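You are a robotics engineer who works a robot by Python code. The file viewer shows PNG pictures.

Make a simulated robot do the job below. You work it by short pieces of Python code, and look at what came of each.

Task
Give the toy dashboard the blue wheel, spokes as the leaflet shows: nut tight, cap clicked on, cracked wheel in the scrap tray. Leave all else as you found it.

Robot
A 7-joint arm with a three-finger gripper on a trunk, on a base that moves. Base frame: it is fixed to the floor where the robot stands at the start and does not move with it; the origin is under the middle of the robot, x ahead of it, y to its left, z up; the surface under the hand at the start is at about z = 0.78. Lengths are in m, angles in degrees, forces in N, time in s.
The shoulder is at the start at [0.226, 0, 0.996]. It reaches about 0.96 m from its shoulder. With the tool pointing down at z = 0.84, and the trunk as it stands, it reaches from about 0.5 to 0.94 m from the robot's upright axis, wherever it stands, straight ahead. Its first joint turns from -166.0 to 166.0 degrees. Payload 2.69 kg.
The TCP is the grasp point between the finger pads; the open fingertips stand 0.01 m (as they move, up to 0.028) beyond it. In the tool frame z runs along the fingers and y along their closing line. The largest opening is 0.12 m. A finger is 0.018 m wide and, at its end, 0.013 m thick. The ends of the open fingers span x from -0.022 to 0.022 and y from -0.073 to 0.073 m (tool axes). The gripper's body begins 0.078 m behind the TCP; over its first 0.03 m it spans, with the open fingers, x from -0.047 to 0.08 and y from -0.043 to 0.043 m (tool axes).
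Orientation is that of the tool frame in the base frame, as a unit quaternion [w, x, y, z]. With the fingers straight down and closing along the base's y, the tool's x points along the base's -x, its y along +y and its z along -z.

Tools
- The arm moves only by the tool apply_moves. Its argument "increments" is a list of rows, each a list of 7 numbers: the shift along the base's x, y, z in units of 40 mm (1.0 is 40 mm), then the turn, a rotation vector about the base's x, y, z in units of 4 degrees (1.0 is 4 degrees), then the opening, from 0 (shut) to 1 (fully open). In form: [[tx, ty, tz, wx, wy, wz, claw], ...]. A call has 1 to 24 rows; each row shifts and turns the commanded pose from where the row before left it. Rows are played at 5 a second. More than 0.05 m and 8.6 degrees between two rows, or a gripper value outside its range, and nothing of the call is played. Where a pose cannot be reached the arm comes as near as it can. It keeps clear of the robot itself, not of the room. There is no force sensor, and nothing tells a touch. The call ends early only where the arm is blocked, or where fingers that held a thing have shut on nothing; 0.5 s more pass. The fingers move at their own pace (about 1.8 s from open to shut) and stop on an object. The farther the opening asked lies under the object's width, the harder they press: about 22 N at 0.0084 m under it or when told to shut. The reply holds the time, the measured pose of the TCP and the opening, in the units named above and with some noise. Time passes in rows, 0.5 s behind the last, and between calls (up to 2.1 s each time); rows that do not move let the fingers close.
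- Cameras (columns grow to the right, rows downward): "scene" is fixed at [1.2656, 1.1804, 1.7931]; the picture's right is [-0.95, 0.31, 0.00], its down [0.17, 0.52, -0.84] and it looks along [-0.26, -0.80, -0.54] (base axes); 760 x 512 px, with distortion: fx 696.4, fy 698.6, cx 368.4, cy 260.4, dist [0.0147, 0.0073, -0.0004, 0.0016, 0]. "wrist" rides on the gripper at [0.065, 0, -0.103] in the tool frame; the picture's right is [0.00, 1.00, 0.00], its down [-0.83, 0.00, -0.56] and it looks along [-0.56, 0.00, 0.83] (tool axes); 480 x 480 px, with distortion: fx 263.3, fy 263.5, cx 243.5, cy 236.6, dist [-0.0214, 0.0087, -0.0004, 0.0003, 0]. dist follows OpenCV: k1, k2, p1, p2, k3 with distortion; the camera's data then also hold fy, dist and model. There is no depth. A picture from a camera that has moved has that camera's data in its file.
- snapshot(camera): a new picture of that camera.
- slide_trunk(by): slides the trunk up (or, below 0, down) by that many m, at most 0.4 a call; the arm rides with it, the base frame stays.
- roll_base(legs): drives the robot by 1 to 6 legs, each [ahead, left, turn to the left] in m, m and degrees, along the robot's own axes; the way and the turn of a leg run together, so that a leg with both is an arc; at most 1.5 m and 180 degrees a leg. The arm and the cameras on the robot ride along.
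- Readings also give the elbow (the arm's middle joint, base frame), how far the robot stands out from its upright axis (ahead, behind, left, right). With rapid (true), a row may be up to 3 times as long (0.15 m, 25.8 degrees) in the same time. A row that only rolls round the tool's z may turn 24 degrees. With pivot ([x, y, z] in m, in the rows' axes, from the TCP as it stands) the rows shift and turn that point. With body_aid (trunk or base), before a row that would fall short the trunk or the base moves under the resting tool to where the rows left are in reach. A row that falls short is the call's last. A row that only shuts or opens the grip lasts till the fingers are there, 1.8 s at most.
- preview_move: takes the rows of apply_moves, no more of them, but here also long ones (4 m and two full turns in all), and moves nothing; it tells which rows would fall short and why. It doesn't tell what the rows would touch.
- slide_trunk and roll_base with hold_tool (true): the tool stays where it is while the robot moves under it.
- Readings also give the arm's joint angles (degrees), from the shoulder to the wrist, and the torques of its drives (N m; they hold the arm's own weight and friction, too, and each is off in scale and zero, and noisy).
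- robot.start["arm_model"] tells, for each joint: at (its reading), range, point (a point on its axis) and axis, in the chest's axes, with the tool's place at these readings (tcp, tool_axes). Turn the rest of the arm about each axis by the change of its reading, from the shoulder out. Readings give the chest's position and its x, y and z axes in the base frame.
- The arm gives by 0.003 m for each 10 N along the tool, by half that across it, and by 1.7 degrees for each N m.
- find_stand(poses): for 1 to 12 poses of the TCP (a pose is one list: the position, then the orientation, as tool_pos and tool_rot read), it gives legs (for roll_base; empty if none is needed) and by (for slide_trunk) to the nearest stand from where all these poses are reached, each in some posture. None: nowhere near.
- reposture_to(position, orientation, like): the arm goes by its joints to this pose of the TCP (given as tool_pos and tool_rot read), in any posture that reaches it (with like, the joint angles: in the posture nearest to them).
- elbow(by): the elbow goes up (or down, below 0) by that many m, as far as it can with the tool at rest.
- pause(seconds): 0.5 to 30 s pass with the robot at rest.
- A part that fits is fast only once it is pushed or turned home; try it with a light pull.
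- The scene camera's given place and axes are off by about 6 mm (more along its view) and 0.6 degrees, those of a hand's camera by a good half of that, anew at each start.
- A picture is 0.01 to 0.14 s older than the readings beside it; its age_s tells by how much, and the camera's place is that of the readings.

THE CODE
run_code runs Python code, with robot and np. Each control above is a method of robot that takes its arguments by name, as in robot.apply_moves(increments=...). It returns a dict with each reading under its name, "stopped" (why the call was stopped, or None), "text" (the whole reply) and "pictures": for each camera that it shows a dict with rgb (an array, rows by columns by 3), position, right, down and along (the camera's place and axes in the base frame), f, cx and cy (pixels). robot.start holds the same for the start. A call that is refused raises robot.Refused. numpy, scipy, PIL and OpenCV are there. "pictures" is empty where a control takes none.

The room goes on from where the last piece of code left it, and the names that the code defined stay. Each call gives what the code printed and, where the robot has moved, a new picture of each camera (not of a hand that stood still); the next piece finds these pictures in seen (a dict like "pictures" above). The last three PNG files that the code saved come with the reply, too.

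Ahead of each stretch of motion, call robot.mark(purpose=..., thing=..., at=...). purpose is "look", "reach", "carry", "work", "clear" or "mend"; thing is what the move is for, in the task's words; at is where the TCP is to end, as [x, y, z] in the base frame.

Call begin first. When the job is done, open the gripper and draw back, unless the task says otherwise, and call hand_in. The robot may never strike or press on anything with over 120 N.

Request:
begin()

```text
The code runs in /workdir/runs/start0.
time: 0.0
tool_pos: [0.4916, -0.1708, 0.9214]
tool_rot: [0.001, 0.0, 1.0, 0.0]
finger_gap: 0.12
joint angles: [98.6, 95.3, -62.6, 132.4, -66.9, 106.0, -141.6]
joint torques: [-0.58, 12.59, 9.11, -3.15, 0.31, 0.05, -0.18]
elbow: [0.2043, -0.357, 1.0432]
trunk travel left (down, up): [-0.573, 0.041]
robot x, y, heading: [0.0026, -0.0018, -0.1]
stands out: [0.543, 0.306, 0.306, 0.429]
chest position: [0.126, -0.0004, 0.9961]
chest axes: [[1.0, 0.0, 0.0], [0.0, 1.0, 0.0], [0.0, 0.0, 1.0]]
at 0 s; pictures: scene, wrist
```

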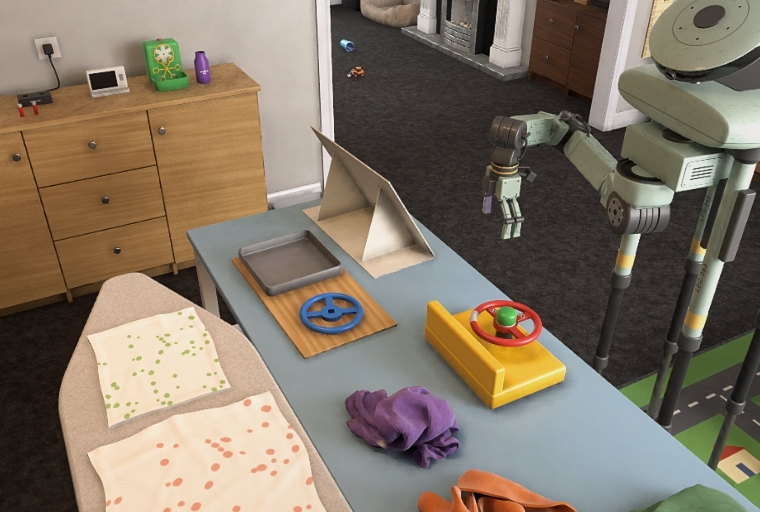

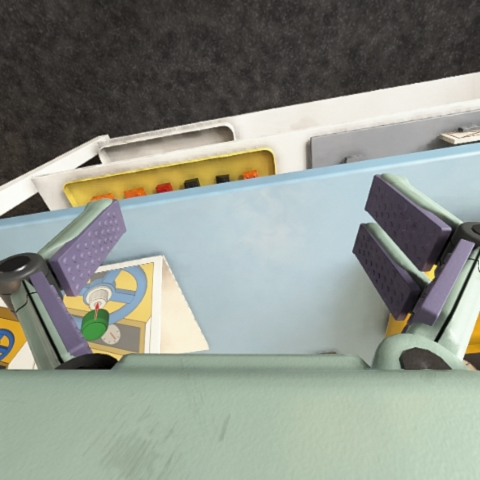

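```python
from PIL import Image
import cv2
s=robot.start
print(s.keys())
print(s['text'])
print(s['arm_model'])
for k,p in s['pictures'].items():
    print(k,{a:b for a,b in p.items() if a!='rgb'})
def crop(p,box,sc,name):
    im=Image.fromarray(np.asarray(p['rgb']).astype(np.uint8)).crop(box)
    im=im.resize((int(im.width*sc),int(im.height*sc)),Image.BICUBIC); im.save(name)
P0=s['pictures']
crop(P0['scene'],(410,270,590,420),6,'a.png')
crop(P0['scene'],(220,110,450,370),4,'b.png')
crop(P0['wrist'],(0,200,240,380),4,'c.png')
```

```text
dict_keys(['stopped', 'text', 'time', 'tool_pos', 'tool_rot', 'finger_gap', 'joint angles', 'joint torques', 'elbow', 'trunk travel left (down, up)', 'robot x, y, heading', 'stands out', 'chest position', 'chest axes', 'pictures', 'arm_model'])
time: 0.0
tool_pos: [0.4916, -0.1708, 0.9214]
tool_rot: [0.001, 0.0, 1.0, 0.0]
finger_gap: 0.12
joint angles: [98.6, 95.3, -62.6, 132.4, -66.9, 106.0, -141.6]
joint torques: [-0.58, 12.59, 9.11, -3.15, 0.31, 0.05, -0.18]
elbow: [0.2043, -0.357, 1.0432]
trunk travel left (down, up): [-0.573, 0.041]
robot x, y, heading: [0.0026, -0.0018, -0.1]
stands out: [0.543, 0.306, 0.306, 0.429]
chest position: [0.126, -0.0004, 0.9961]
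chest axes: [[1.0, 0.0, 0.0], [0.0, 1.0, 0.0], [0.0, 0.0, 1.0]]
{'at': [98.64, 95.29, -62.58, 132.39, -66.89, 106.05, -141.56], 'range': [[-164.0, 164.0], [-66.0, 124.0], [-147.0, 147.0], [2.0, 147.0], [-164.0, 164.0], [-115.0, 115.0], [-172.0, 172.0]], 'point': [[0.1, 0.0, 0.1], [0.1, 0.0, 0.0], [0.0839, -0.1063, 0.0099], [0.0774, -0.3576, 0.0493], [0.1813, -0.3168, 0.0945], [0.3658, -0.1708, 0.1622], [0.3658, -0.1708, 0.0922]], 'axis': [[0.0, 0.0, -1.0], [-0.9887, 0.1502, 0.0], [-0.1495, -0.9845, 0.0921], [-0.443, 0.15, 0.8839], [0.7536, 0.5963, 0.2765], [-0.6205, 0.7842, 0.0001], [0.0, 0.0001, -1.0]], 'slides': [False, False, False, False, False, False, False], 'tcp': [0.3658, -0.1708, -0.0732], 'tool_axes': [[-1.0, 0.0016, 0.0], [0.0016, 1.0, 0.0001], [0.0, 0.0001, -1.0]]}
scene {'position': array([1.2656, 1.1804, 1.7931]), 'right': array([-0.9503,  0.3113,  0.    ]), 'down': array([ 0.1693,  0.5168, -0.8392]), 'along': array([-0.2613, -0.7975, -0.5439]), 'f': 696.4, 'cx': 368.4, 'cy': 260.4, 'fy': 698.6, 'dist': array([ 0.0147,  0.0073, -0.0004,  0.0016,  0.    ]), 'model': 'radial', 'age_s': 0.036}
wrist {'position': array([ 0.4279, -0.1721,  1.0254]), 'right': array([-1.8e-03,  1.0e+00,  5.0e-04]), 'down': array([0.8315, 0.0013, 0.5555]), 'along': array([ 0.5555,  0.0014, -0.8315]), 'f': 263.3, 'cx': 243.5, 'cy': 236.6, 'fy': 263.5, 'dist': array([-0.0214,  0.0087, -0.0004,  0.0003,  0.    ]), 'model': 'radial', 'age_s': 0.016}
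at 0 s; pictures: a.png, b.png, c.png
```

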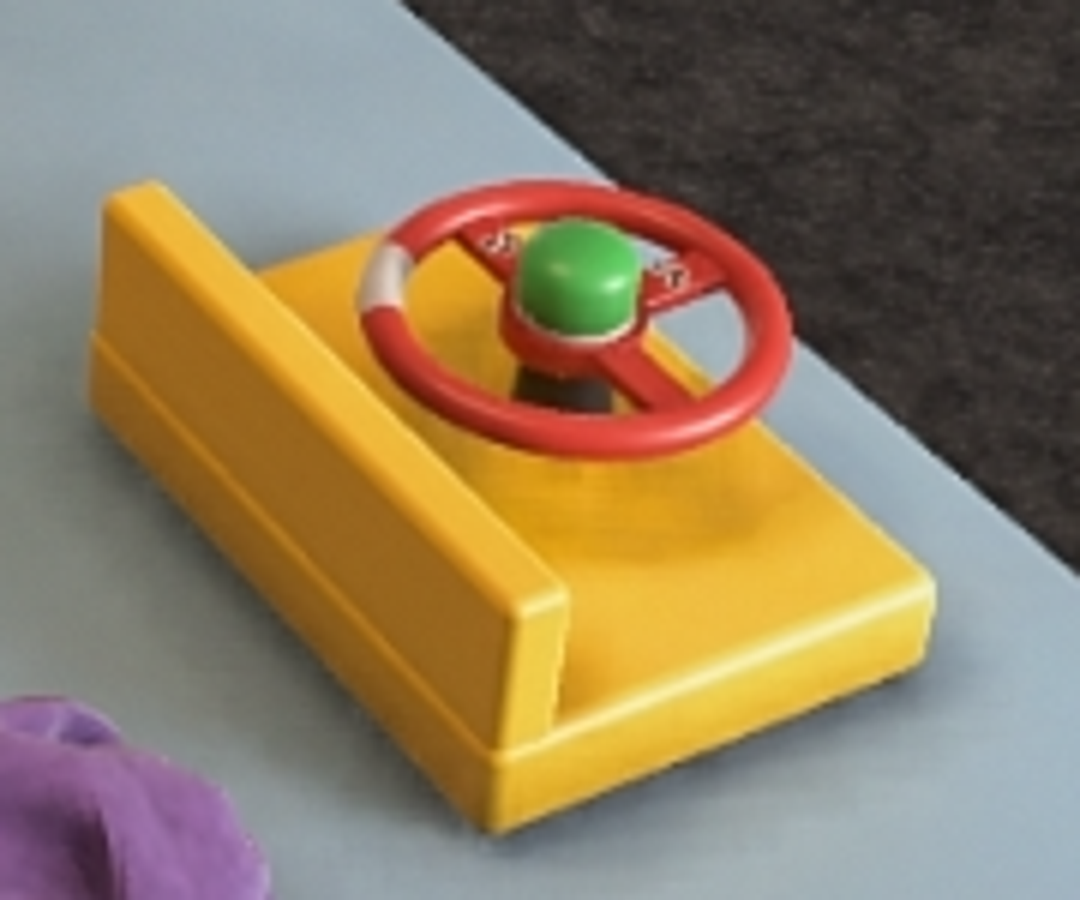

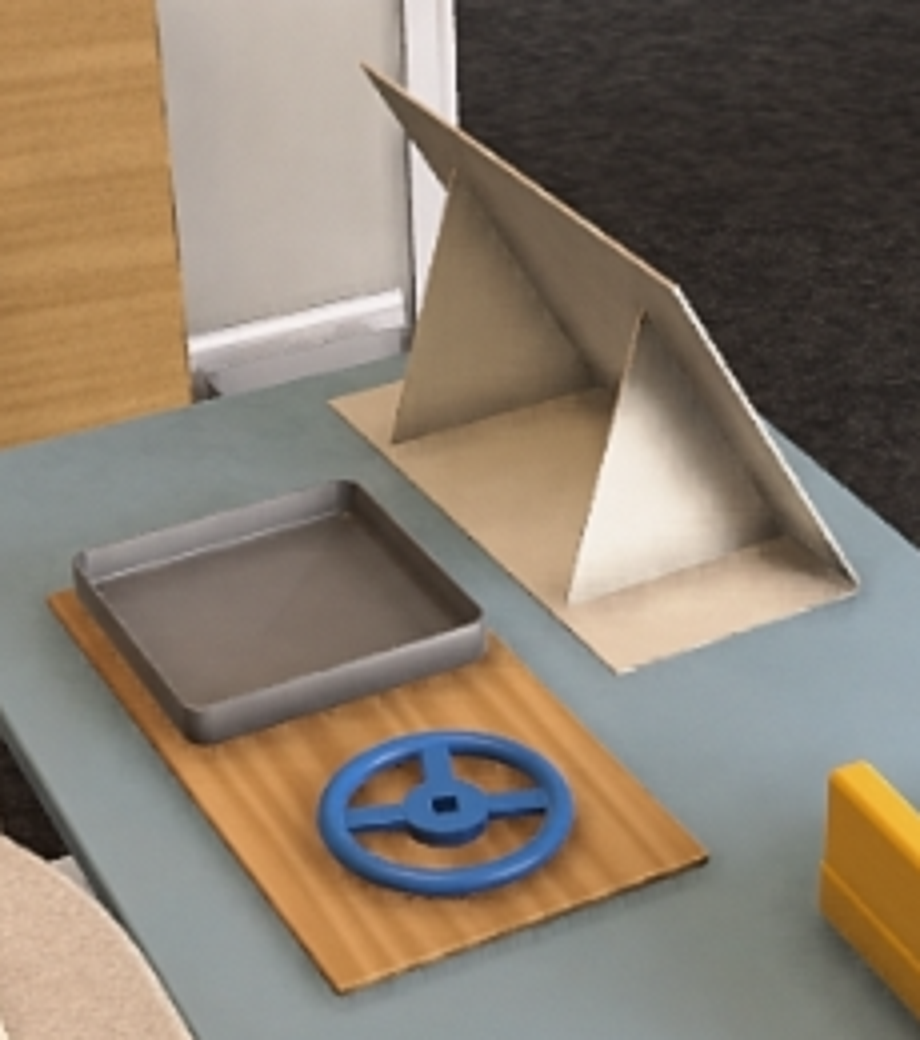

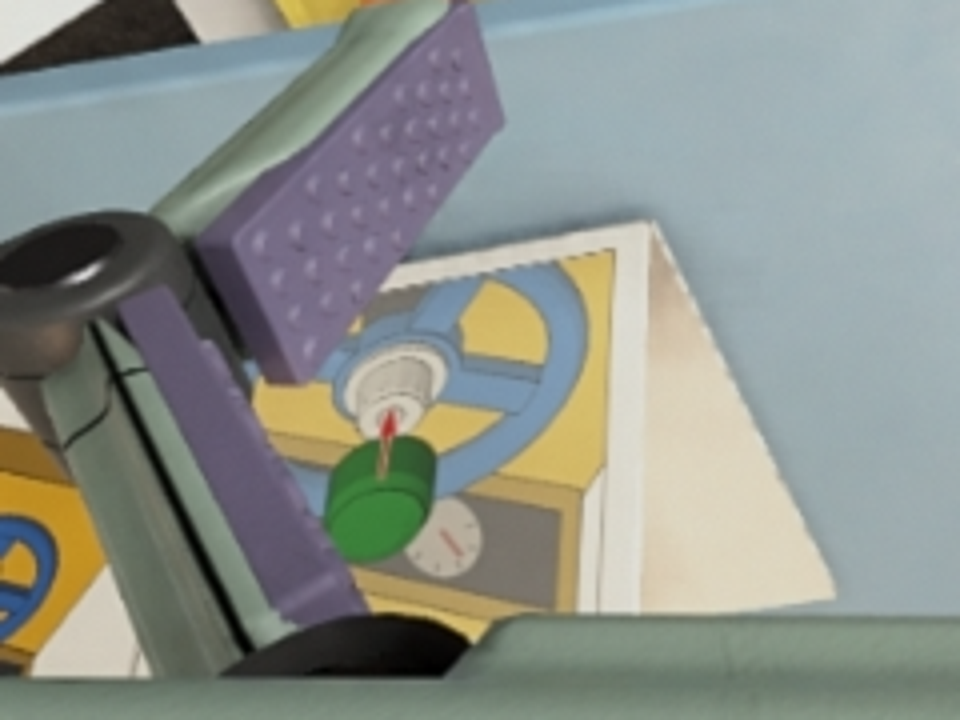

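```python
from scipy.spatial.transform import Rotation as R
def K(p): return np.array([[p['f'],0,p['cx']],[0,p.get('fy',p['f']),p['cy']],[0,0,1]])
def Rc(p): return np.stack([p['right'],p['down'],p['along']],1)
def ray(p,uv):
    n=cv2.undistortPoints(np.array([[uv]],float),K(p),np.array(p['dist']))[0,0]
    d=Rc(p)@np.array([n[0],n[1],1]); return d/np.linalg.norm(d)
def onz(p,uv,z):
    d=ray(p,uv); o=np.array(p['position']); return o+d*(z-o[2])/d[2]
def proj(p,X):
    X=np.atleast_2d(X).astype(float); Xc=(X-p['position'])@Rc(p)
    return cv2.projectPoints(Xc,np.zeros(3),np.zeros(3),K(p),np.array(p['dist']))[0][:,0]
def tri(obs):
    A=np.zeros((3,3));b=np.zeros(3)
    for p,uv in obs:
        d=ray(p,uv);M=np.eye(3)-np.outer(d,d);A+=M;b+=M@p['position']
    X=np.linalg.solve(A,b)
    return X,[np.round(proj(p,X)[0]-uv,1) for p,uv in obs]
np.set_printoptions(precision=4,suppress=True)
S=P0['scene'];W=P0['wrist']
A=lambda x,y:(410+x/6-.5,270+y/6-.5)
B=lambda x,y:(220+x/4-.5,110+y/4-.5)
for n,uv in dict(dash_bl=A(495,835),dash_fl=A(928,660),dash_br=A(90,405),board1=B(340,992),board2=B(708,860),board3=B(48,598),leaf1=B(620,672),leaf2=B(858,592),leaf3=B(330,402),tab1=(188,231),tab2=(690,452),tab3=(477,270),tab4=(345,500)).items():
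    print(n,onz(S,uv,0.78))
print('blue',onz(S,B(445,803),0.80), onz(S,B(320,815),0.795),onz(S,B(576,808),0.795))
for n,uv in dict(t1=B(75,555),t2=B(348,478),t3=B(487,617),t4=B(195,712)).items(): print(n,onz(S,uv,0.81))
print(tri([(S,B(858,590)),(W,(163,255.5))]))
print(tri([(S,B(620,672)),(W,(209,349))]))
for z in (0.86,0.88,0.9,0.92): print(z,onz(S,A(578,250),z),onz(S,A(578,318),z),onz(S,A(360,300),z),onz(S,A(795,335),z))
```

```text
dash_bl [0.713  0.2921 0.78  ]
dash_fl [0.5296 0.2622 0.78  ]
dash_br [0.757 0.04  0.78 ]
board1 [1.0347 0.0236 0.78  ]
board2 [ 0.8021 -0.023   0.78  ]
board3 [ 1.1259 -0.4259  0.78  ]
leaf1 [ 0.7891 -0.2234  0.78  ]
leaf2 [ 0.6067 -0.2637  0.78  ]
leaf3 [ 0.8823 -0.6315  0.78  ]
tab1 [ 1.2214 -0.6121  0.78  ]
tab2 [0.4123 0.5068 0.78  ]
tab3 [ 0.5232 -0.1728  0.78  ]
tab4 [1.0569 0.4115 0.78  ]
blue [ 0.9402 -0.0983  0.8   ] [ 1.0118 -0.1164  0.795 ] [ 0.8662 -0.0759  0.795 ]
t1 [ 1.1048 -0.4256  0.81  ]
t2 [ 0.9074 -0.4674  0.81  ]
t3 [ 0.8647 -0.2678  0.81  ]
t4 [ 1.0643 -0.2218  0.81  ]
(array([ 0.6104, -0.2612,  0.7868]), [array([-0.8, -0.9]), array([ 2. , -2.1])])
(array([ 0.7917, -0.2218,  0.7853]), [array([-0.7, -1.1]), array([ 1.6, -2. ])])
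0.86 [0.5926 0.1026 0.86  ] [0.6115 0.1389 0.86  ] [0.6816 0.1049 0.86  ] [0.5424 0.1718 0.86  ]
0.88 [0.607  0.1257 0.88  ] [0.6255 0.1612 0.88  ] [0.6942 0.128  0.88  ] [0.5579 0.1934 0.88  ]
0.9 [0.6214 0.1488 0.9   ] [0.6396 0.1835 0.9   ] [0.7067 0.151  0.9   ] [0.5734 0.215  0.9   ]
0.92 [0.6358 0.1719 0.92  ] [0.6536 0.2059 0.92  ] [0.7192 0.1741 0.92  ] [0.5889 0.2366 0.92  ]
at 0 s; pictures: none, as the robot has not moved
```

```python
def onplane(p,uv,P,n):
    d=ray(p,uv);o=np.array(p['position']);return o+d*np.dot(np.array(P)-o,n)/np.dot(d,n)
u=np.array([-.093,.408,0]);u/=np.linalg.norm(u)
L1=np.array([0.6067,-0.2637,0.785]);L2=L1-0.418*u
L3=onplane(S,B(678,285),L1,u);L4=onplane(S,B(362,63),L2,u);print(L3,L4)
def q2R(q): return R.from_quat([q[1],q[2],q[3],q[0]])
def R2q(r): q=r.as_quat(); return [q[3],q[0],q[1],q[2]]
R0=q2R([0,0,1,0])
def ori(yaw,pitch=0): return R.from_euler('z',yaw,degrees=True)*R.from_euler('y',-pitch,degrees=True)*R0
Rt=q2R(s['tool_rot']).as_matrix()
camR=Rt.T@Rc(W); camP=Rt.T@(W['position']-np.array(s['tool_pos'])); print(camR,camP)
def vcam(pos,r):
    M=r.as_matrix();C=M@camR
    d=dict(W);d.update(position=np.array(pos)+M@camP,right=C[:,0],down=C[:,1],along=C[:,2]);return d
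cmd=dict(p=np.array(s['tool_pos']),r=R0,g=1.0)
def rows_to(wps,start=None):
    # wps: list of (pos,rot,grip,n)
    c=dict(start or cmd);rows=[]
    for pos,r,g,n in wps:
        pos=c['p'] if pos is None else np.array(pos,float); r=c['r'] if r is None else r; g=c['g'] if g is None else g
        dp=(pos-c['p'])/n/0.04; dw=(r*c['r'].inv()).as_rotvec(degrees=True)/n/4
        for i in range(n): rows.append([*map(float,dp),*map(float,dw),float(g)])
        c=dict(p=pos,r=r,g=g)
    return rows,c
def go(wps,**kw):
    global cmd,last
    rows,c=rows_to(wps)
    last=robot.apply_moves(increments=rows,**kw); cmd=c
    rep(last); return last
def rep(o):
    r=q2R(o['tool_rot'])
    print('t',o['time'],'stopped',o['stopped'],'pos',o['tool_pos'],'err mm',np.round((np.array(o['tool_pos'])-cmd['p'])*1000,1),'rot err',np.round((r*cmd['r'].inv()).as_rotvec(degrees=True),2),'gap',o['finger_gap'])
    print('  q',o['joint angles'],'tau',o['joint torques'],'elbow',o['elbow'])
for pos,r in [((0.59,-0.47,1.07),ori(10,36)),((0.58,-0.41,1.06),ori(-5,36)),((0.56,-0.38,1.05),ori(-15,40))]:
    print(proj(vcam(pos,r),[L1,L2,L3,L4]).round())
    print(robot.preview_move(increments=rows_to([(pos,r,1,10)])[0])['text'])
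```

```text
[ 0.7515 -0.2307  1.0465] [ 0.8435 -0.6384  1.0415]
[[ 0.0018 -0.8326 -0.5538]
 [ 1.      0.0013  0.0014]
 [-0.0005 -0.5538  0.8326]] [ 0.0635 -0.0013 -0.1041]
[[438.  -8.]
 [ 49.  14.]
 [415. 272.]
 [ 82. 271.]]
would fall short: row 6, 7, 8, 9, 10 (row 6: joint 6, 7 at its end (1 is at the shoulder); short by 0.029 m and 3.0 degrees; another posture of the arm reaches the last pose; with body_aid the robot looks for a place from which the rows are in reach)
[[412. -55.]
 [ 59.  78.]
 [430. 272.]
 [108. 287.]]
would fall short: row 9, 10 (row 9: joint 7 at its end (1 is at the shoulder); short by 0.009 m and 1.0 degrees; another posture of the arm reaches the last pose; with body_aid the robot looks for a place from which the rows are in reach)
[[399. -79.]
 [ 84. 105.]
 [436. 270.]
 [141. 285.]]
every row is in reach
at 0 s; pictures: scene, wrist
```

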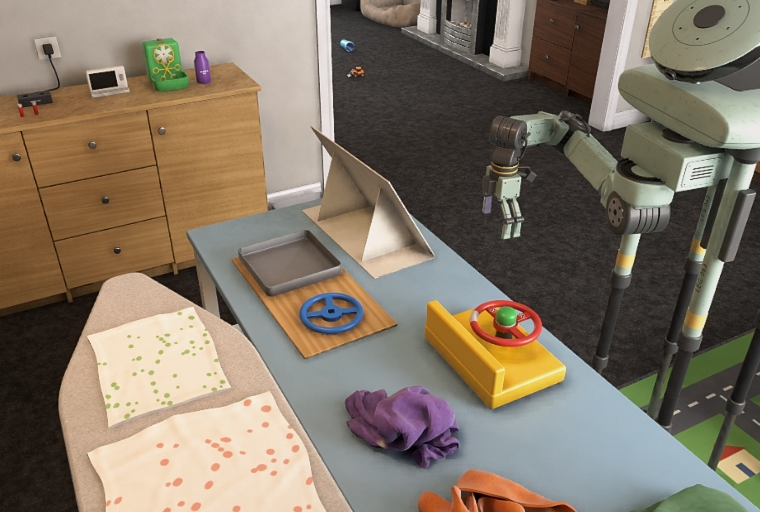

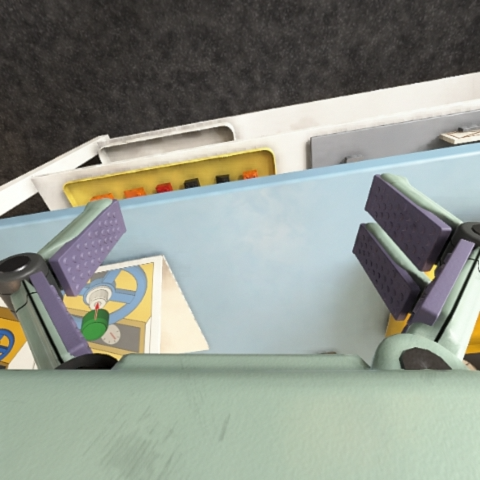

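```python
mask=np.zeros((480,480),np.uint8)
cv2.fillPoly(mask,[np.array([(0,255),(40,250),(95,198),(120,200),(127,232),(75,295),(95,352),(375,352),(400,320),(355,255),(365,200),(378,173),(400,175),(460,220),(480,220),(480,480),(0,480)])],1)
gu,gv=np.meshgrid(np.linspace(.02,.98,30),np.linspace(.02,.98,22))
G=L1+gu.reshape(-1,1)*(L2-L1)+gv.reshape(-1,1)*(L3-L1)
res=[]
for x in (0.48,0.52,0.56):
  for y in (-0.3,-0.35,-0.4,-0.45,-0.5):
    for z in (0.95,1.0,1.05,1.1):
      for yaw in (-40,-30,-20,-10,0,10):
        for pit in (20,30,40,50):
          uv=proj(vcam((x,y,z),ori(yaw,pit)),G)
          ok=(uv>=0).all(1)&(uv<479).all(1)
          ok[ok]&=mask[uv[ok,1].astype(int),uv[ok,0].astype(int)]==0
          U=uv.reshape(22,30,2); sc=np.linalg.norm(U[:,-1]-U[:,-2],axis=1).min()/(.418*.96/29)
          res.append((ok.mean(),sc,x,y,z,yaw,pit))
res=[r for r in res if r[0]>0.95]; res.sort(key=lambda r:-r[1])
for r in res[:40]:
    print(np.round(r,2),robot.preview_move(increments=rows_to([(r[2:5],ori(*r[5:]),1,10)])[0])['text'][:70])
```

```text
[  0.96 615.31   0.52  -0.45   1.1   10.    40.  ] would fall short: row 6, 7, 8, 9, 10 (row 6: joint 6, 7 at its end (1 
[  0.96 610.1    0.52  -0.5    1.1   10.    40.  ] would fall short: row 5, 6, 7, 8, 9, 10 (row 5: joint 6, 7 at its end 
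[  0.95 608.51   0.48  -0.45   1.05  10.    30.  ] would fall short: row 6, 7, 8, 9, 10 (row 6: joint 6, 7 at its end (1 
[  0.95 603.54   0.48  -0.5    1.05  10.    30.  ] would fall short: row 5, 6, 7, 8, 9, 10 (row 5: joint 6, 7 at its end 
[  0.96 579.18   0.48  -0.45   1.1   10.    30.  ] would fall short: row 6, 7, 8, 9, 10 (row 6: joint 6, 7 at its end (1 
[  0.95 577.43   0.48  -0.5    1.05  10.    40.  ] would fall short: row 5, 6, 7, 8, 9, 10 (row 5: joint 6, 7 at its end 
[  0.95 576.61   0.48  -0.45   1.    10.    50.  ] would fall short: row 6, 7, 8, 9, 10 (row 6: joint 6, 7 at its end (1 
[  0.97 574.88   0.48  -0.5    1.1   10.    30.  ] would fall short: row 5, 6, 7, 8, 9, 10 (row 5: joint 6, 7 at its end 
[  0.96 569.87   0.48  -0.45   1.05  10.    50.  ] would fall short: row 6, 7, 8, 9, 10 (row 6: joint 6, 7 at its end (1 
[  0.97 565.13   0.48  -0.5    1.05  10.    50.  ] would fall short: row 5, 6, 7, 8, 9, 10 (row 5: joint 6, 7 at its end 
[  0.97 564.92   0.48  -0.45   1.1   10.    40.  ] would fall short: row 6, 7, 8, 9, 10 (row 6: joint 6, 7 at its end (1 
[  0.96 563.78   0.48  -0.45   1.1   10.    20.  ] would fall short: row 6, 7, 8, 9, 10 (row 6: joint 6, 7 at its end (1 
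[  0.97 563.24   0.48  -0.45   1.1   10.    50.  ] would fall short: row 6, 7, 8, 9, 10 (row 6: joint 6, 7 at its end (1 
[  0.98 560.49   0.48  -0.5    1.1   10.    40.  ] would fall short: row 5, 6, 7, 8, 9, 10 (row 5: joint 6, 7 at its end 
[  0.97 560.13   0.48  -0.5    1.1   10.    20.  ] would fall short: row 5, 6, 7, 8, 9, 10 (row 5: joint 6, 7 at its end 
[  0.99 558.6    0.48  -0.5    1.1   10.    50.  ] would fall short: row 5, 6, 7, 8, 9, 10 (row 5: joint 6, 7 at its end 
[  0.96 525.65   0.52  -0.45   1.1    0.    40.  ] would fall short: row 7, 8, 9, 10 (row 7: joint 6, 7 at its end (1 is 
[  0.95 524.27   0.52  -0.4    1.1    0.    30.  ] would fall short: row 9, 10 (row 9: joint 6, 7 at its end (1 is at the
[  0.95 509.3    0.48  -0.4    1.05   0.    30.  ] would fall short: row 8, 9, 10 (row 8: joint 6, 7 at its end (1 is at 
[  0.96 509.16   0.52  -0.4    1.1    0.    40.  ] would fall short: row 9, 10 (row 9: joint 6, 7 at its end (1 is at the
[  0.96 502.92   0.48  -0.45   1.1    0.    30.  ] would fall short: row 7, 8, 9, 10 (row 7: joint 6, 7 at its end (1 is 
[  0.96 496.27   0.48  -0.45   1.1    0.    20.  ] would fall short: row 7, 8, 9, 10 (row 7: joint 6, 7 at its end (1 is 
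[  0.97 489.07   0.48  -0.4    1.1    0.    30.  ] would fall short: row 8, 9, 10 (row 8: joint 6, 7 at its end (1 is at 
[  0.96 488.84   0.48  -0.45   1.05   0.    50.  ] would fall short: row 7, 8, 9, 10 (row 7: joint 6, 7 at its end (1 is 
[  0.97 487.81   0.48  -0.45   1.1    0.    40.  ] would fall short: row 7, 8, 9, 10 (row 7: joint 6, 7 at its end (1 is 
[  0.96 485.54   0.48  -0.4    1.05   0.    40.  ] would fall short: row 8, 9, 10 (row 8: joint 6, 7 at its end (1 is at 
[  0.96 484.62   0.48  -0.4    1.1    0.    20.  ] would fall short: row 8, 9, 10 (row 8: joint 6, 7 at its end (1 is at 
[  0.95 484.21   0.48  -0.45   1.1    0.    50.  ] would fall short: row 7, 8, 9, 10 (row 7: joint 6, 7 at its end (1 is 
[  0.96 478.94   0.48  -0.4    1.     0.    50.  ] would fall short: row 7, 8, 9, 10 (row 7: joint 7 at its end (1 is at 
[  0.97 474.26   0.48  -0.4    1.05   0.    50.  ] would fall short: row 8, 9, 10 (row 8: joint 6, 7 at its end (1 is at 
[  0.98 473.86   0.48  -0.4    1.1    0.    40.  ] would fall short: row 8, 9, 10 (row 8: joint 6, 7 at its end (1 is at 
[  0.96 469.98   0.48  -0.4    1.1    0.    50.  ] would fall short: row 8, 9, 10 (row 8: joint 6, 7 at its end (1 is at 
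[  0.95 453.31   0.52  -0.4    1.1  -10.    20.  ] every row is in reach
[  0.96 452.93   0.52  -0.4    1.1  -10.    30.  ] every row is in reach
[  0.95 441.46   0.48  -0.4    1.05 -10.    30.  ] every row is in reach
[  0.95 437.63   0.52  -0.4    1.1  -10.    40.  ] every row is in reach
[  0.96 430.13   0.52  -0.35   1.1  -10.    20.  ] every row is in reach
[  0.96 428.48   0.48  -0.4    1.1  -10.    20.  ] every row is in reach
[  0.96 427.93   0.48  -0.4    1.1  -10.    30.  ] every row is in reach
[  0.97 424.78   0.52  -0.35   1.1  -10.    30.  ] every row is in reach
at 0 s; pictures: scene, wrist
```

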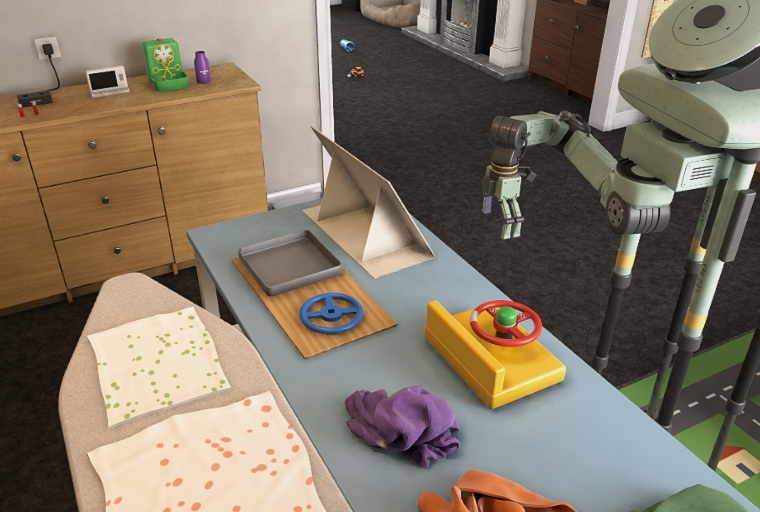

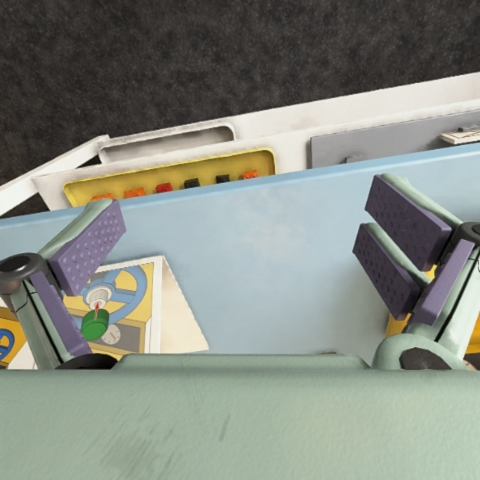

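```python
tp=(0.54,-0.40,1.06);tr=ori(-12,28)
t=robot.preview_move(increments=rows_to([(tp,tr,1,9)])[0])['text'];print(t)
if 'every row' in t:
    robot.mark(purpose='look',thing='leaflet',at=list(tp))
    o=go([(tp,tr,1,9)])
    W1=o['pictures']['wrist']
    def rect(p,O,U,V,w,h,name):
        gu,gv=np.meshgrid(np.linspace(0,1,w),np.linspace(0,1,h))
        G=np.array(O)+gu.reshape(-1,1)*np.array(U)+gv.reshape(-1,1)*np.array(V)
        Xc=(G-p['position'])@Rc(p);x=Xc[:,0]/Xc[:,2];y=Xc[:,1]/Xc[:,2];r2=x*x+y*y;k=p['dist']
        f=1+k[0]*r2+k[1]*r2*r2
        xd=x*f+2*k[2]*x*y+k[3]*(r2+2*x*x);yd=y*f+k[2]*(r2+2*y*y)+2*k[3]*x*y
        im=cv2.remap(np.asarray(p['rgb']).astype(np.uint8),(xd*p['f']+p['cx']).reshape(h,w).astype(np.float32),(yd*p['fy']+p['cy']).reshape(h,w).astype(np.float32),cv2.INTER_CUBIC)
        if name: Image.fromarray(im).save(name)
        return im
    U=L4-L3;V=L1-L3
    rect(W1,L3-.05*U-.05*V,1.1*U,1.1*V,1260,900,'a.png')
```

```text
every row is in reach
t 2.3 stopped None pos [0.5402, -0.3993, 1.0594] err mm [ 0.2  0.7 -0.6] rot err [ 0.2   0.16 -0.14] gap 0.12
  q [109.2, 97.8, -54.0, 101.4, -78.2, 95.6, -169.9] tau [-0.47, 16.84, 10.59, -2.08, 0.19, -0.69, -0.16] elbow [0.1368, -0.3431, 1.0649]
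Traceback (most recent call last):
  File "code5", line 7, in <module>
    W1=o['pictures']['wrist']
       ~~~~~~~~~~~~~^^^^^^^^^
KeyError: 'wrist'
at 2 s; pictures: scene, wrist
```

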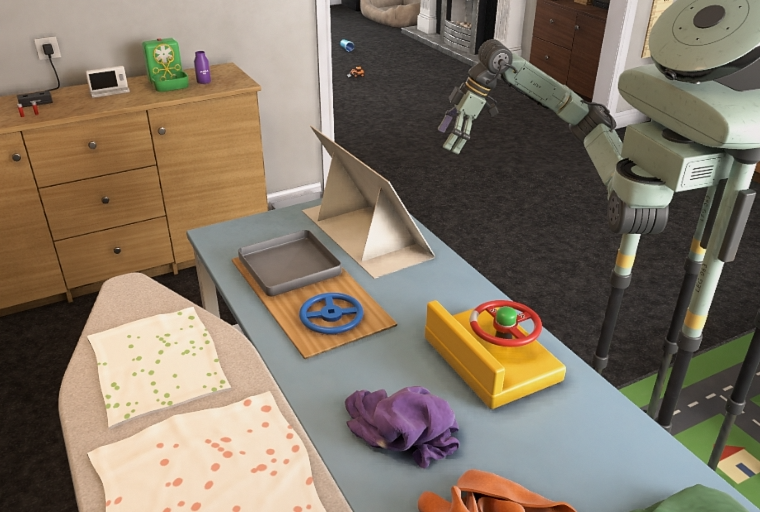

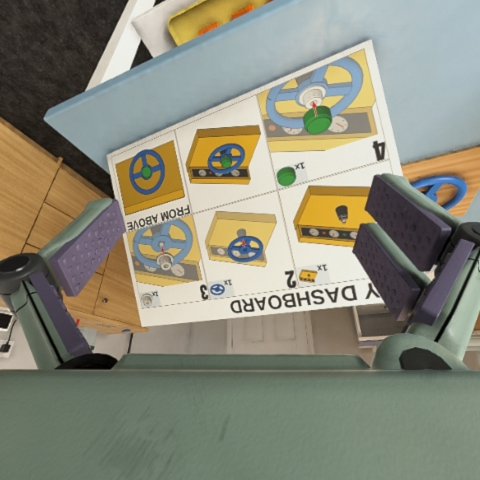

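```python
def rect(p,O,U,V,w,h,name=None):
    gu,gv=np.meshgrid(np.linspace(0,1,w),np.linspace(0,1,h))
    G=np.array(O)+gu.reshape(-1,1)*np.array(U)+gv.reshape(-1,1)*np.array(V)
    Xc=(G-p['position'])@Rc(p);x=Xc[:,0]/Xc[:,2];y=Xc[:,1]/Xc[:,2];r2=x*x+y*y;k=p['dist']
    f=1+k[0]*r2+k[1]*r2*r2
    xd=x*f+2*k[2]*x*y+k[3]*(r2+2*x*x);yd=y*f+k[2]*(r2+2*y*y)+2*k[3]*x*y
    im=cv2.remap(np.asarray(p['rgb']).astype(np.uint8),(xd*p['f']+p['cx']).reshape(h,w).astype(np.float32),(yd*p['fy']+p['cy']).reshape(h,w).astype(np.float32),cv2.INTER_CUBIC)
    if name: Image.fromarray(im).save(name)
    return im
def snap(cam,n=1):
    os_=[robot.snapshot(camera=cam) for i in range(n)]
    ps=[o['pictures'][cam] for o in os_]
    d=dict(ps[-1]); d['rgb']=np.mean([p['rgb'] for p in ps],0).round().astype(np.uint8)
    for k in ('position','right','down','along'): d[k]=np.mean([p[k] for p in ps],0)
    d['t']=[o.get('time') for o in os_]
    return d
W1=snap('wrist',3);print(W1['t'])
U=L4-L3;V=L1-L3
rect(W1,L3-.05*U-.05*V,1.1*U,1.1*V,1260,900,'a.png')
rect(W1,L3+.33*U+.5*V,.7*U,.55*V,1260,720,'b.png');
```

```text
[None, None, None]
at 2 s; pictures: a.png, b.png
```

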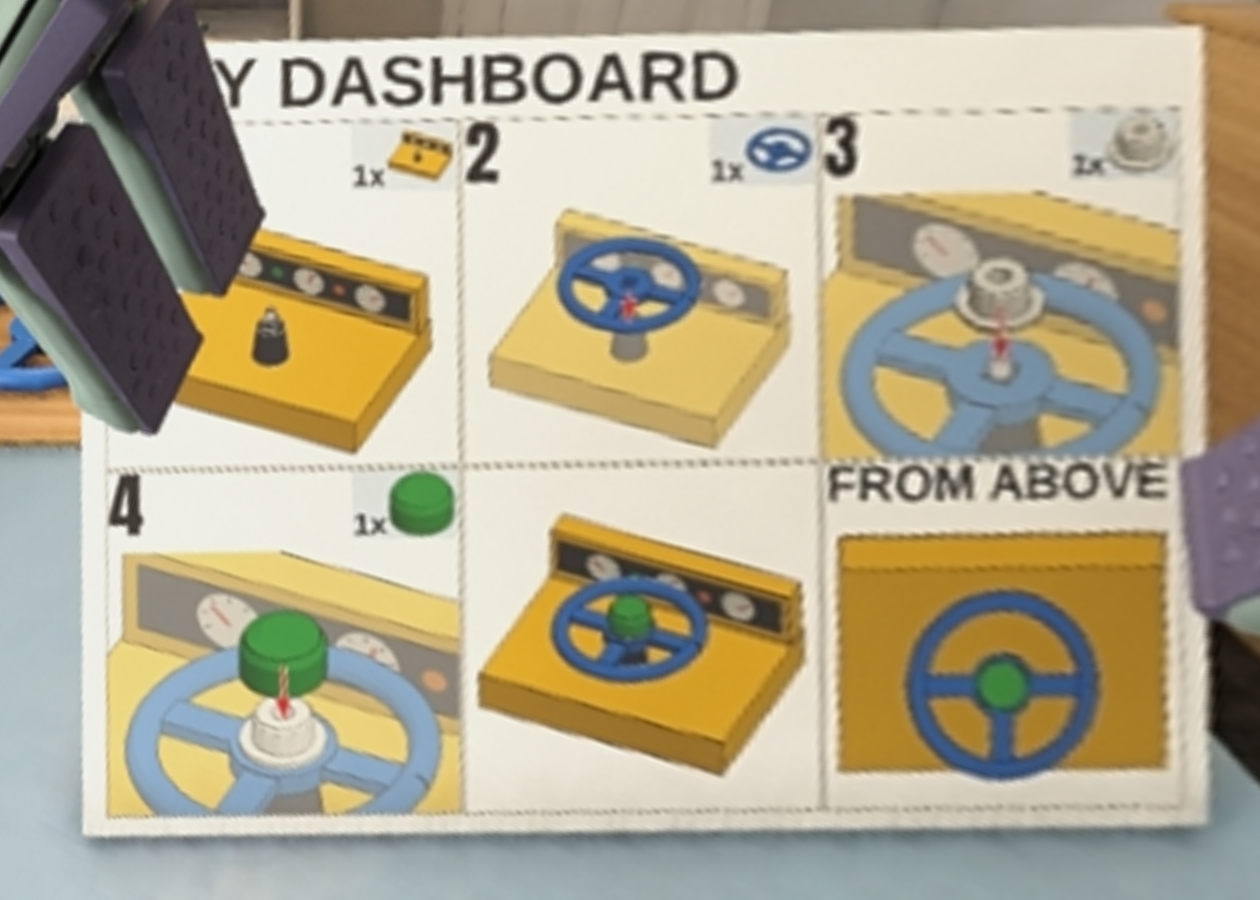

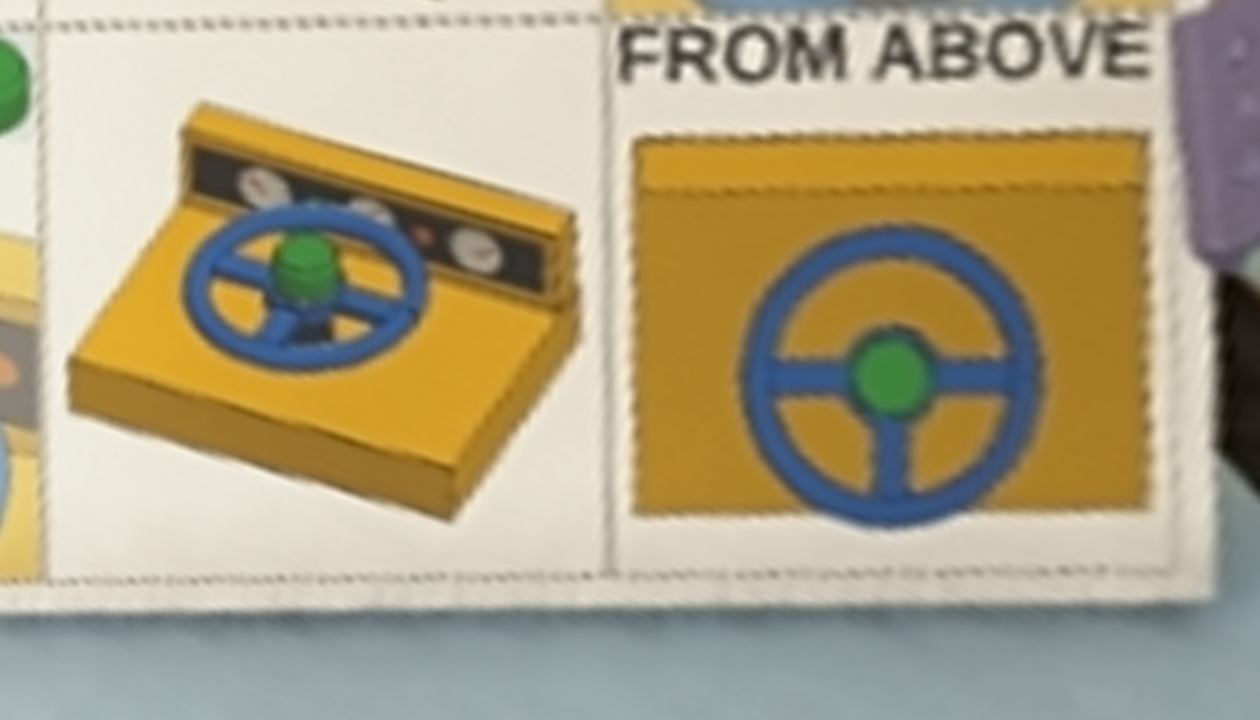

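```python
S1=snap('scene',8)
def top(p,c,z,half,px=900,name=None):
    # top view: image up = +x, image right = -y
    return rect(p,(c[0]+half,c[1]+half,z),(0,-2*half,0),(-2*half,0,0),px,px,name)
top(S1,(0.94,-0.098),0.80,0.1,800,'a.png');top(S1,(0.625,0.161),0.88,0.1,800,'b.png');top(S1,(0.8,-0.05),0.78,0.5,1000,'c.png')
am=s['arm_model'];q0=np.array(am['at']);rng=np.array(am['range'])
def fk(q,chest=np.array([0.126,0,0.9961]),head=0):
    T=np.eye(4);pts=[]
    for i in range(7):
        pt=np.array(am['point'][i]);ax=np.array(am['axis'][i]);ax=ax/np.linalg.norm(ax)
        pts.append(T[:3,:3]@pt+T[:3,3])
        M=R.from_rotvec(ax*np.radians(q[i]-q0[i])).as_matrix();Ti=np.eye(4);Ti[:3,:3]=M;Ti[:3,3]=pt-M@pt;T=T@Ti
    H=R.from_euler('z',head,degrees=True).as_matrix()
    return chest+H@(T[:3,:3]@am['tcp']+T[:3,3]),H@T[:3,:3]@np.array(am['tool_axes']).T,chest+np.array(pts)@H.T
print(fk(last['joint angles'])[0])
pose=lambda p,yaw:[*p,*R2q(ori(yaw))]
ps=[pose((0.625,0.16,0.92),-100),pose((0.625,0.16,1.0),-100),pose((0.57,0.12,0.9),-60),pose((0.57,0.12,0.97),-60),pose((0.92,-0.32,0.815),-110),pose((0.92,-0.32,0.9),-110),pose((0.883,-0.13,0.815),-60),pose((0.64,-0.09,0.81),-100)]
print(robot.find_stand(poses=ps)['text'])
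print(robot.find_stand(poses=ps+[pose((0.957,-0.034,0.815),-15)])['text'])
```

```text
[ 0.5405 -0.4002  1.0619]
legs: [[0.15, -0.15, 0.0]]
by: 0.0
legs: [[0.15, -0.15, 0.0]]
by: 0.0
at 2 s; pictures: scene, wrist, a.png, b.png, c.png
```

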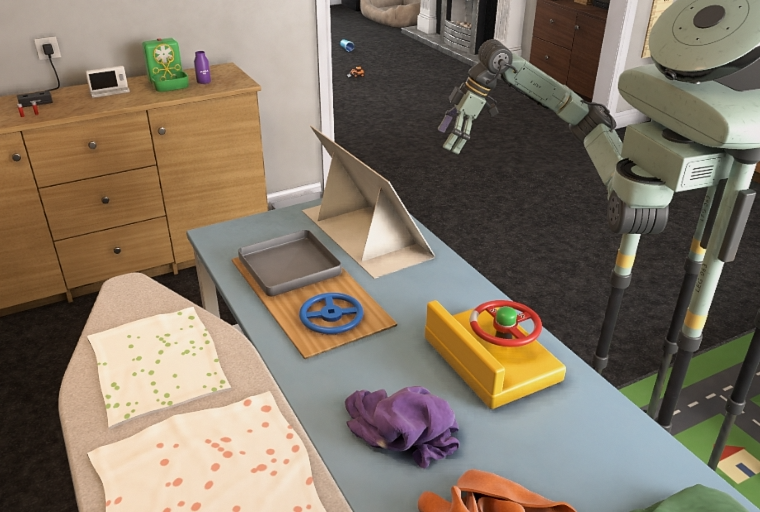

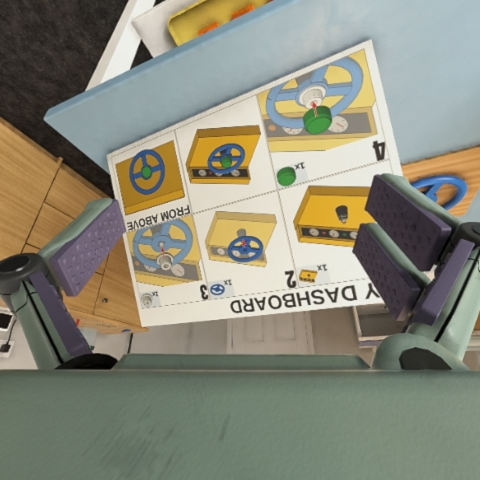

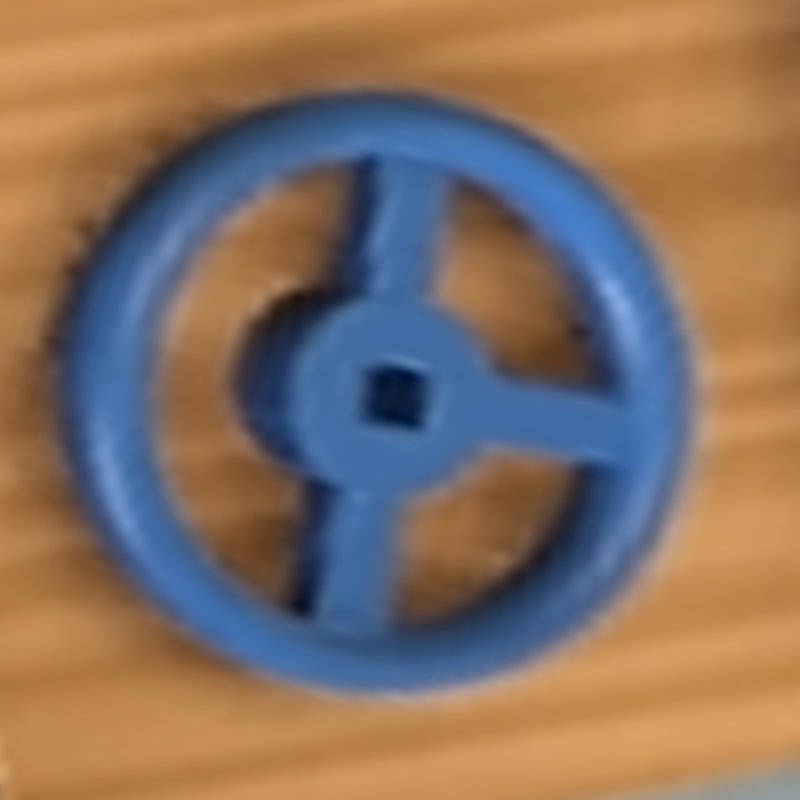

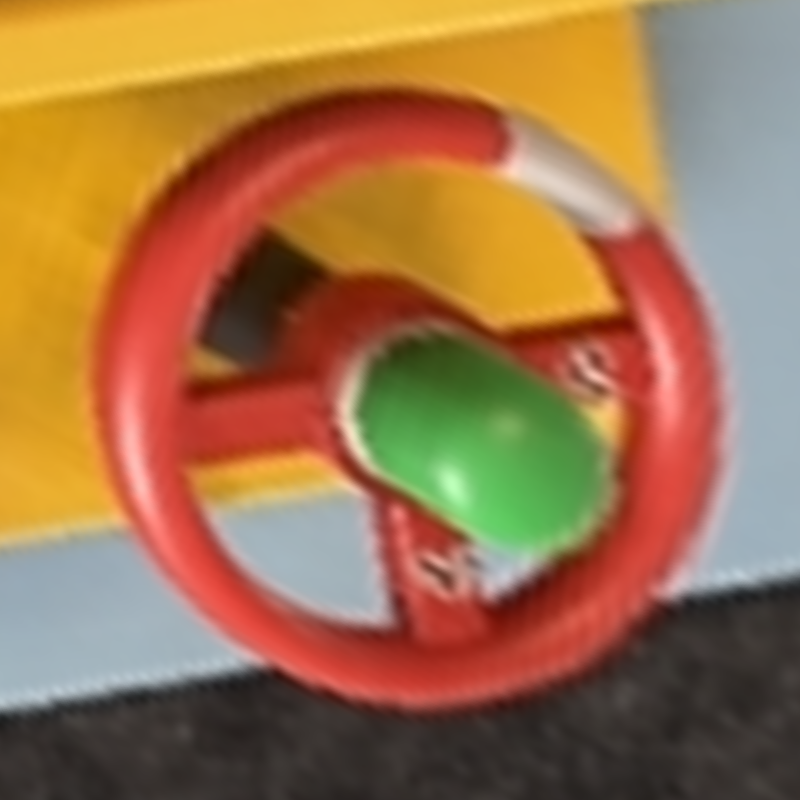

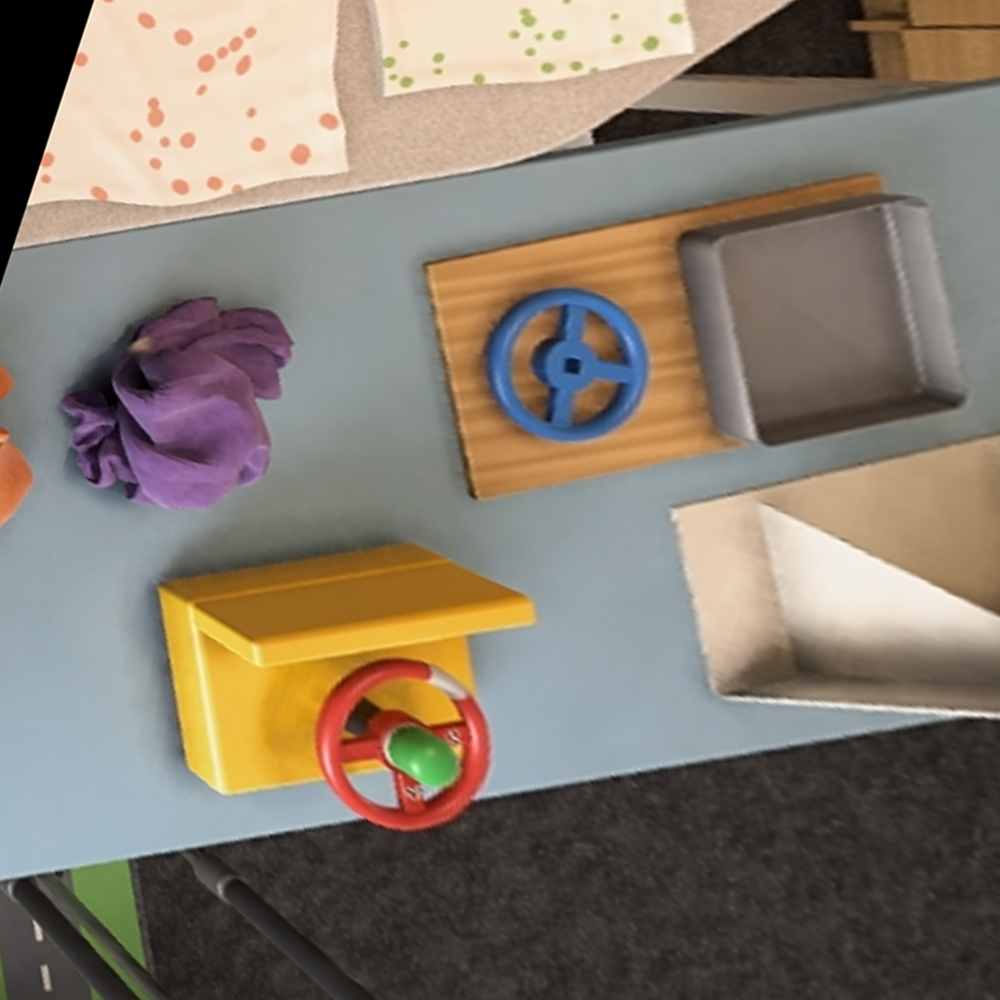

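```python
robot.mark(purpose='reach',thing='cap',at=[0.625,0.16,0.915])
o=robot.slide_trunk(by=0.04);print(o['text'])
o=robot.roll_base(legs=[[0.13,0,0]]);print(o['text'])
last=o
W2=snap('wrist',3)
rect(W2,L3-.05*U-.05*V,1.1*U,1.1*V,1260,900,'a.png');
```

```text
time: 3.4
tool_pos: [0.5408, -0.4009, 1.0995]
tool_rot: [0.24, 0.103, 0.965, -0.026]
finger_gap: 0.12
joint angles: [109.7, 98.3, -54.5, 101.8, -78.0, 94.8, -169.7]
joint torques: [-0.72, 16.5, 10.97, -2.25, 0.21, -0.56, -0.16]
elbow: [0.1321, -0.3406, 1.1066]
trunk travel left (down, up): [-0.613, 0.001]
robot x, y, heading: [0.0026, -0.0018, -0.1]
stands out: [0.579, 0.306, 0.306, 0.477]
chest position: [0.1259, -0.0005, 1.0343]
chest axes: [[1.0, 0.0, -0.0001], [0.0, 1.0, 0.0], [0.0001, 0.0, 1.0]]
time: 5.0
tool_pos: [0.6712, -0.3994, 1.1002]
tool_rot: [0.24, 0.103, 0.965, -0.027]
finger_gap: 0.12
joint angles: [109.7, 98.4, -54.5, 101.6, -77.9, 94.9, -169.8]
joint torques: [-0.58, 15.8, 10.66, -2.18, 0.1, -0.71, -0.1]
elbow: [0.2627, -0.3449, 1.1066]
trunk travel left (down, up): [-0.612, 0.001]
robot x, y, heading: [0.1325, 0.0033, 0.3]
stands out: [0.58, 0.306, 0.306, 0.477]
chest position: [0.2568, -0.0008, 1.0345]
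chest axes: [[1.0, 0.0001, -0.0003], [-0.0001, 1.0, 0.0], [0.0003, 0.0, 1.0]]
at 5 s; pictures: scene, wrist, a.png
```

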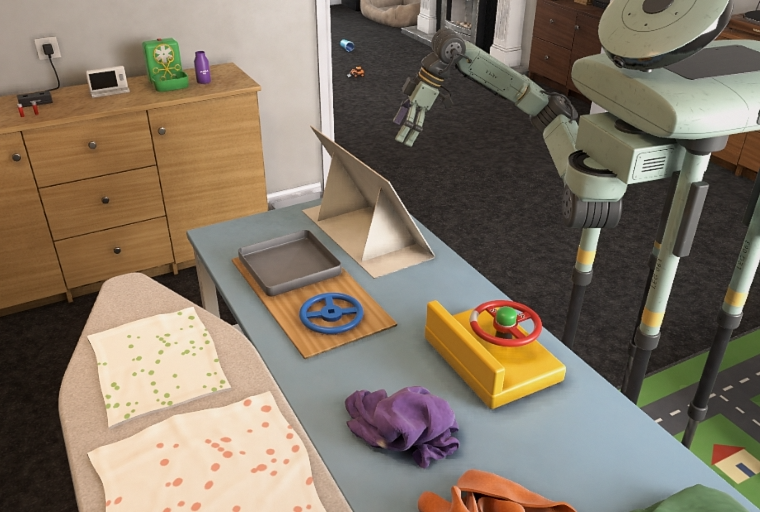

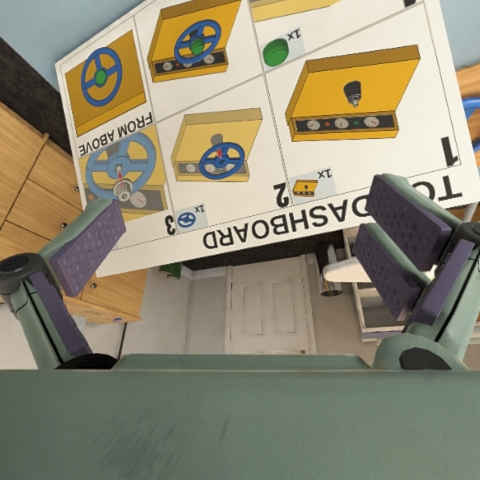

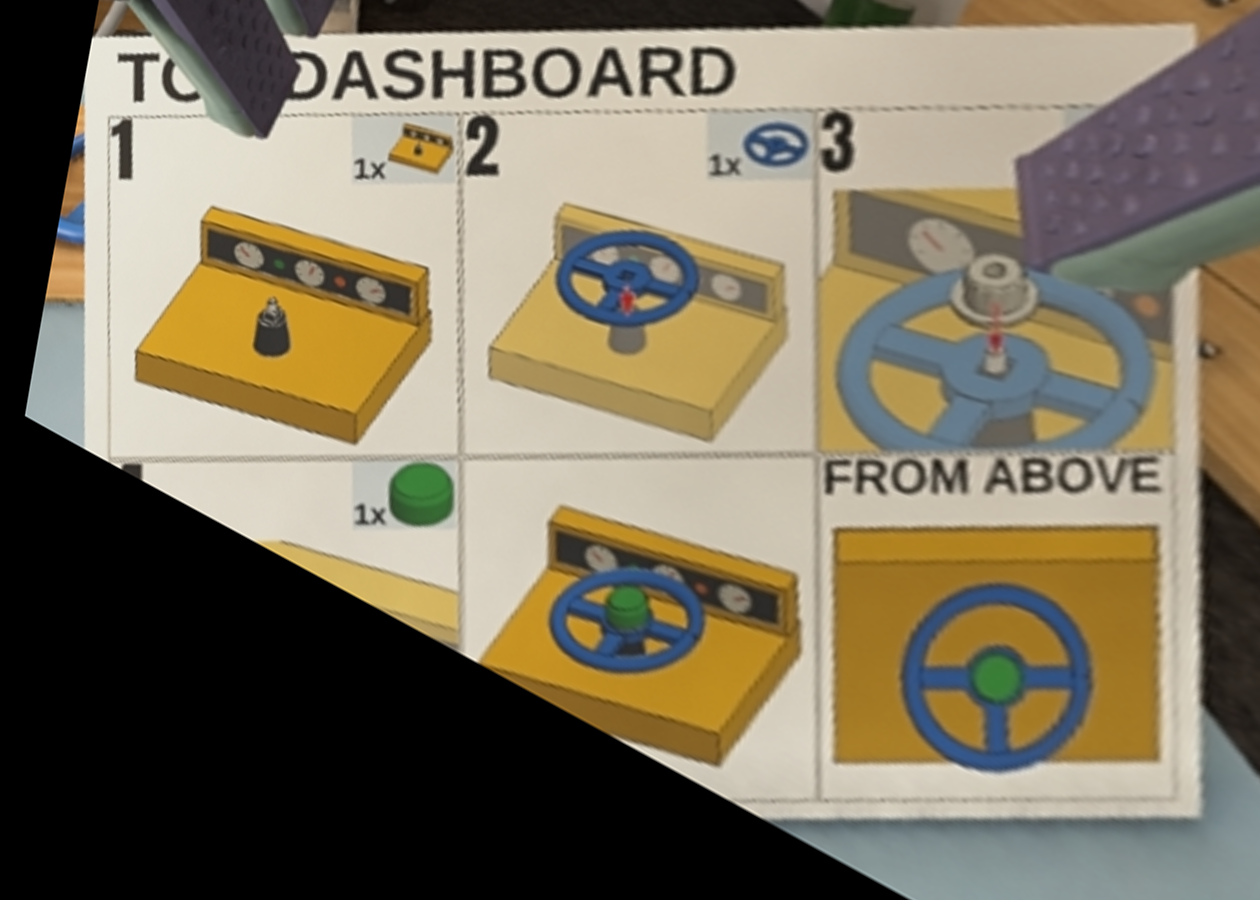

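```python
from scipy.spatial.transform import Slerp
from scipy.interpolate import BSpline
cmd=dict(p=np.array([0.671,-0.400,1.100]),r=ori(-12,28),g=1.0); cy=[-12,28]
def curve(pts):
    pts=np.array(pts,float);n=len(pts);k=min(2,n-1)
    t=np.r_[[0]*k,np.linspace(0,1,n-k+1),[1]*k];X=BSpline(t,pts,k)(np.linspace(0,1,400))
    L=np.r_[0,np.cumsum(np.linalg.norm(np.diff(X,axis=0),axis=1))]
    if L[-1]<1e-9: return lambda u:pts[0]
    return lambda u:np.array([np.interp(u*L[-1],L,X[:,i]) for i in range(3)])
def ease(n,a=0.25):
    t=(np.arange(n)+.5)/n;v=np.minimum(1,np.minimum(t,1-t)/a+.15);return np.cumsum(v)/v.sum()
def path(pts,n,yaw=None,pitch=0,g=None,p0=None,y0=None,win=(0,1)):
    p0=cmd['p'] if p0 is None else p0; y0=list(cy) if y0 is None else [y0,0]; yaw=y0[0] if yaw is None else yaw
    f=curve([p0]+list(pts));out=[]
    for i,u in enumerate(ease(n)):
        w=np.clip(((i+1)/n-win[0])/(win[1]-win[0]),0,1)
        out.append((f(u),y0[0]+w*(yaw-y0[0]),y0[1]+w*(pitch-y0[1]),g))
    return out
def towp(P): return [(p,ori(y,t),g,1) for p,y,t,g in P]
def prev(P): return robot.preview_move(increments=rows_to(towp(P))[0])['text']
LOG=[]
def run(P,check=True,**kw):
    if check:
        t=prev(P)
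        if 'every row' not in t: raise Exception(t)
    o=go(towp(P),**kw);cy[:]=P[-1][1:3];LOG.append((cmd['p'].copy(),list(cy),o));return o
P=path([(0.72,-0.12,1.06),(0.645,0.11,1.01)],14,yaw=-25)
print(prev(P))
robot.mark(purpose='reach',thing='cap',at=[0.625,0.16,0.915])
run(P);print(last['chest position'])
W3=snap('wrist',4);S3=snap('scene',4)
crop(W3,(160,100,480,380),3.5,'a.png')
```

```text
every row is in reach
t 8.2 stopped None pos [0.6457, 0.1108, 1.0109] err mm [0.7 0.8 0.9] rot err [-0.2   0.16  0.04] gap 0.12
  q [52.1, 111.9, -61.1, 128.8, -54.8, 96.8, -70.5] tau [0.22, 10.36, 9.22, -4.51, 0.28, -0.01, -0.18] elbow [0.5834, -0.2404, 1.1882]
[0.257, -0.0007, 1.0343]
at 8 s; pictures: scene, wrist, a.png
```

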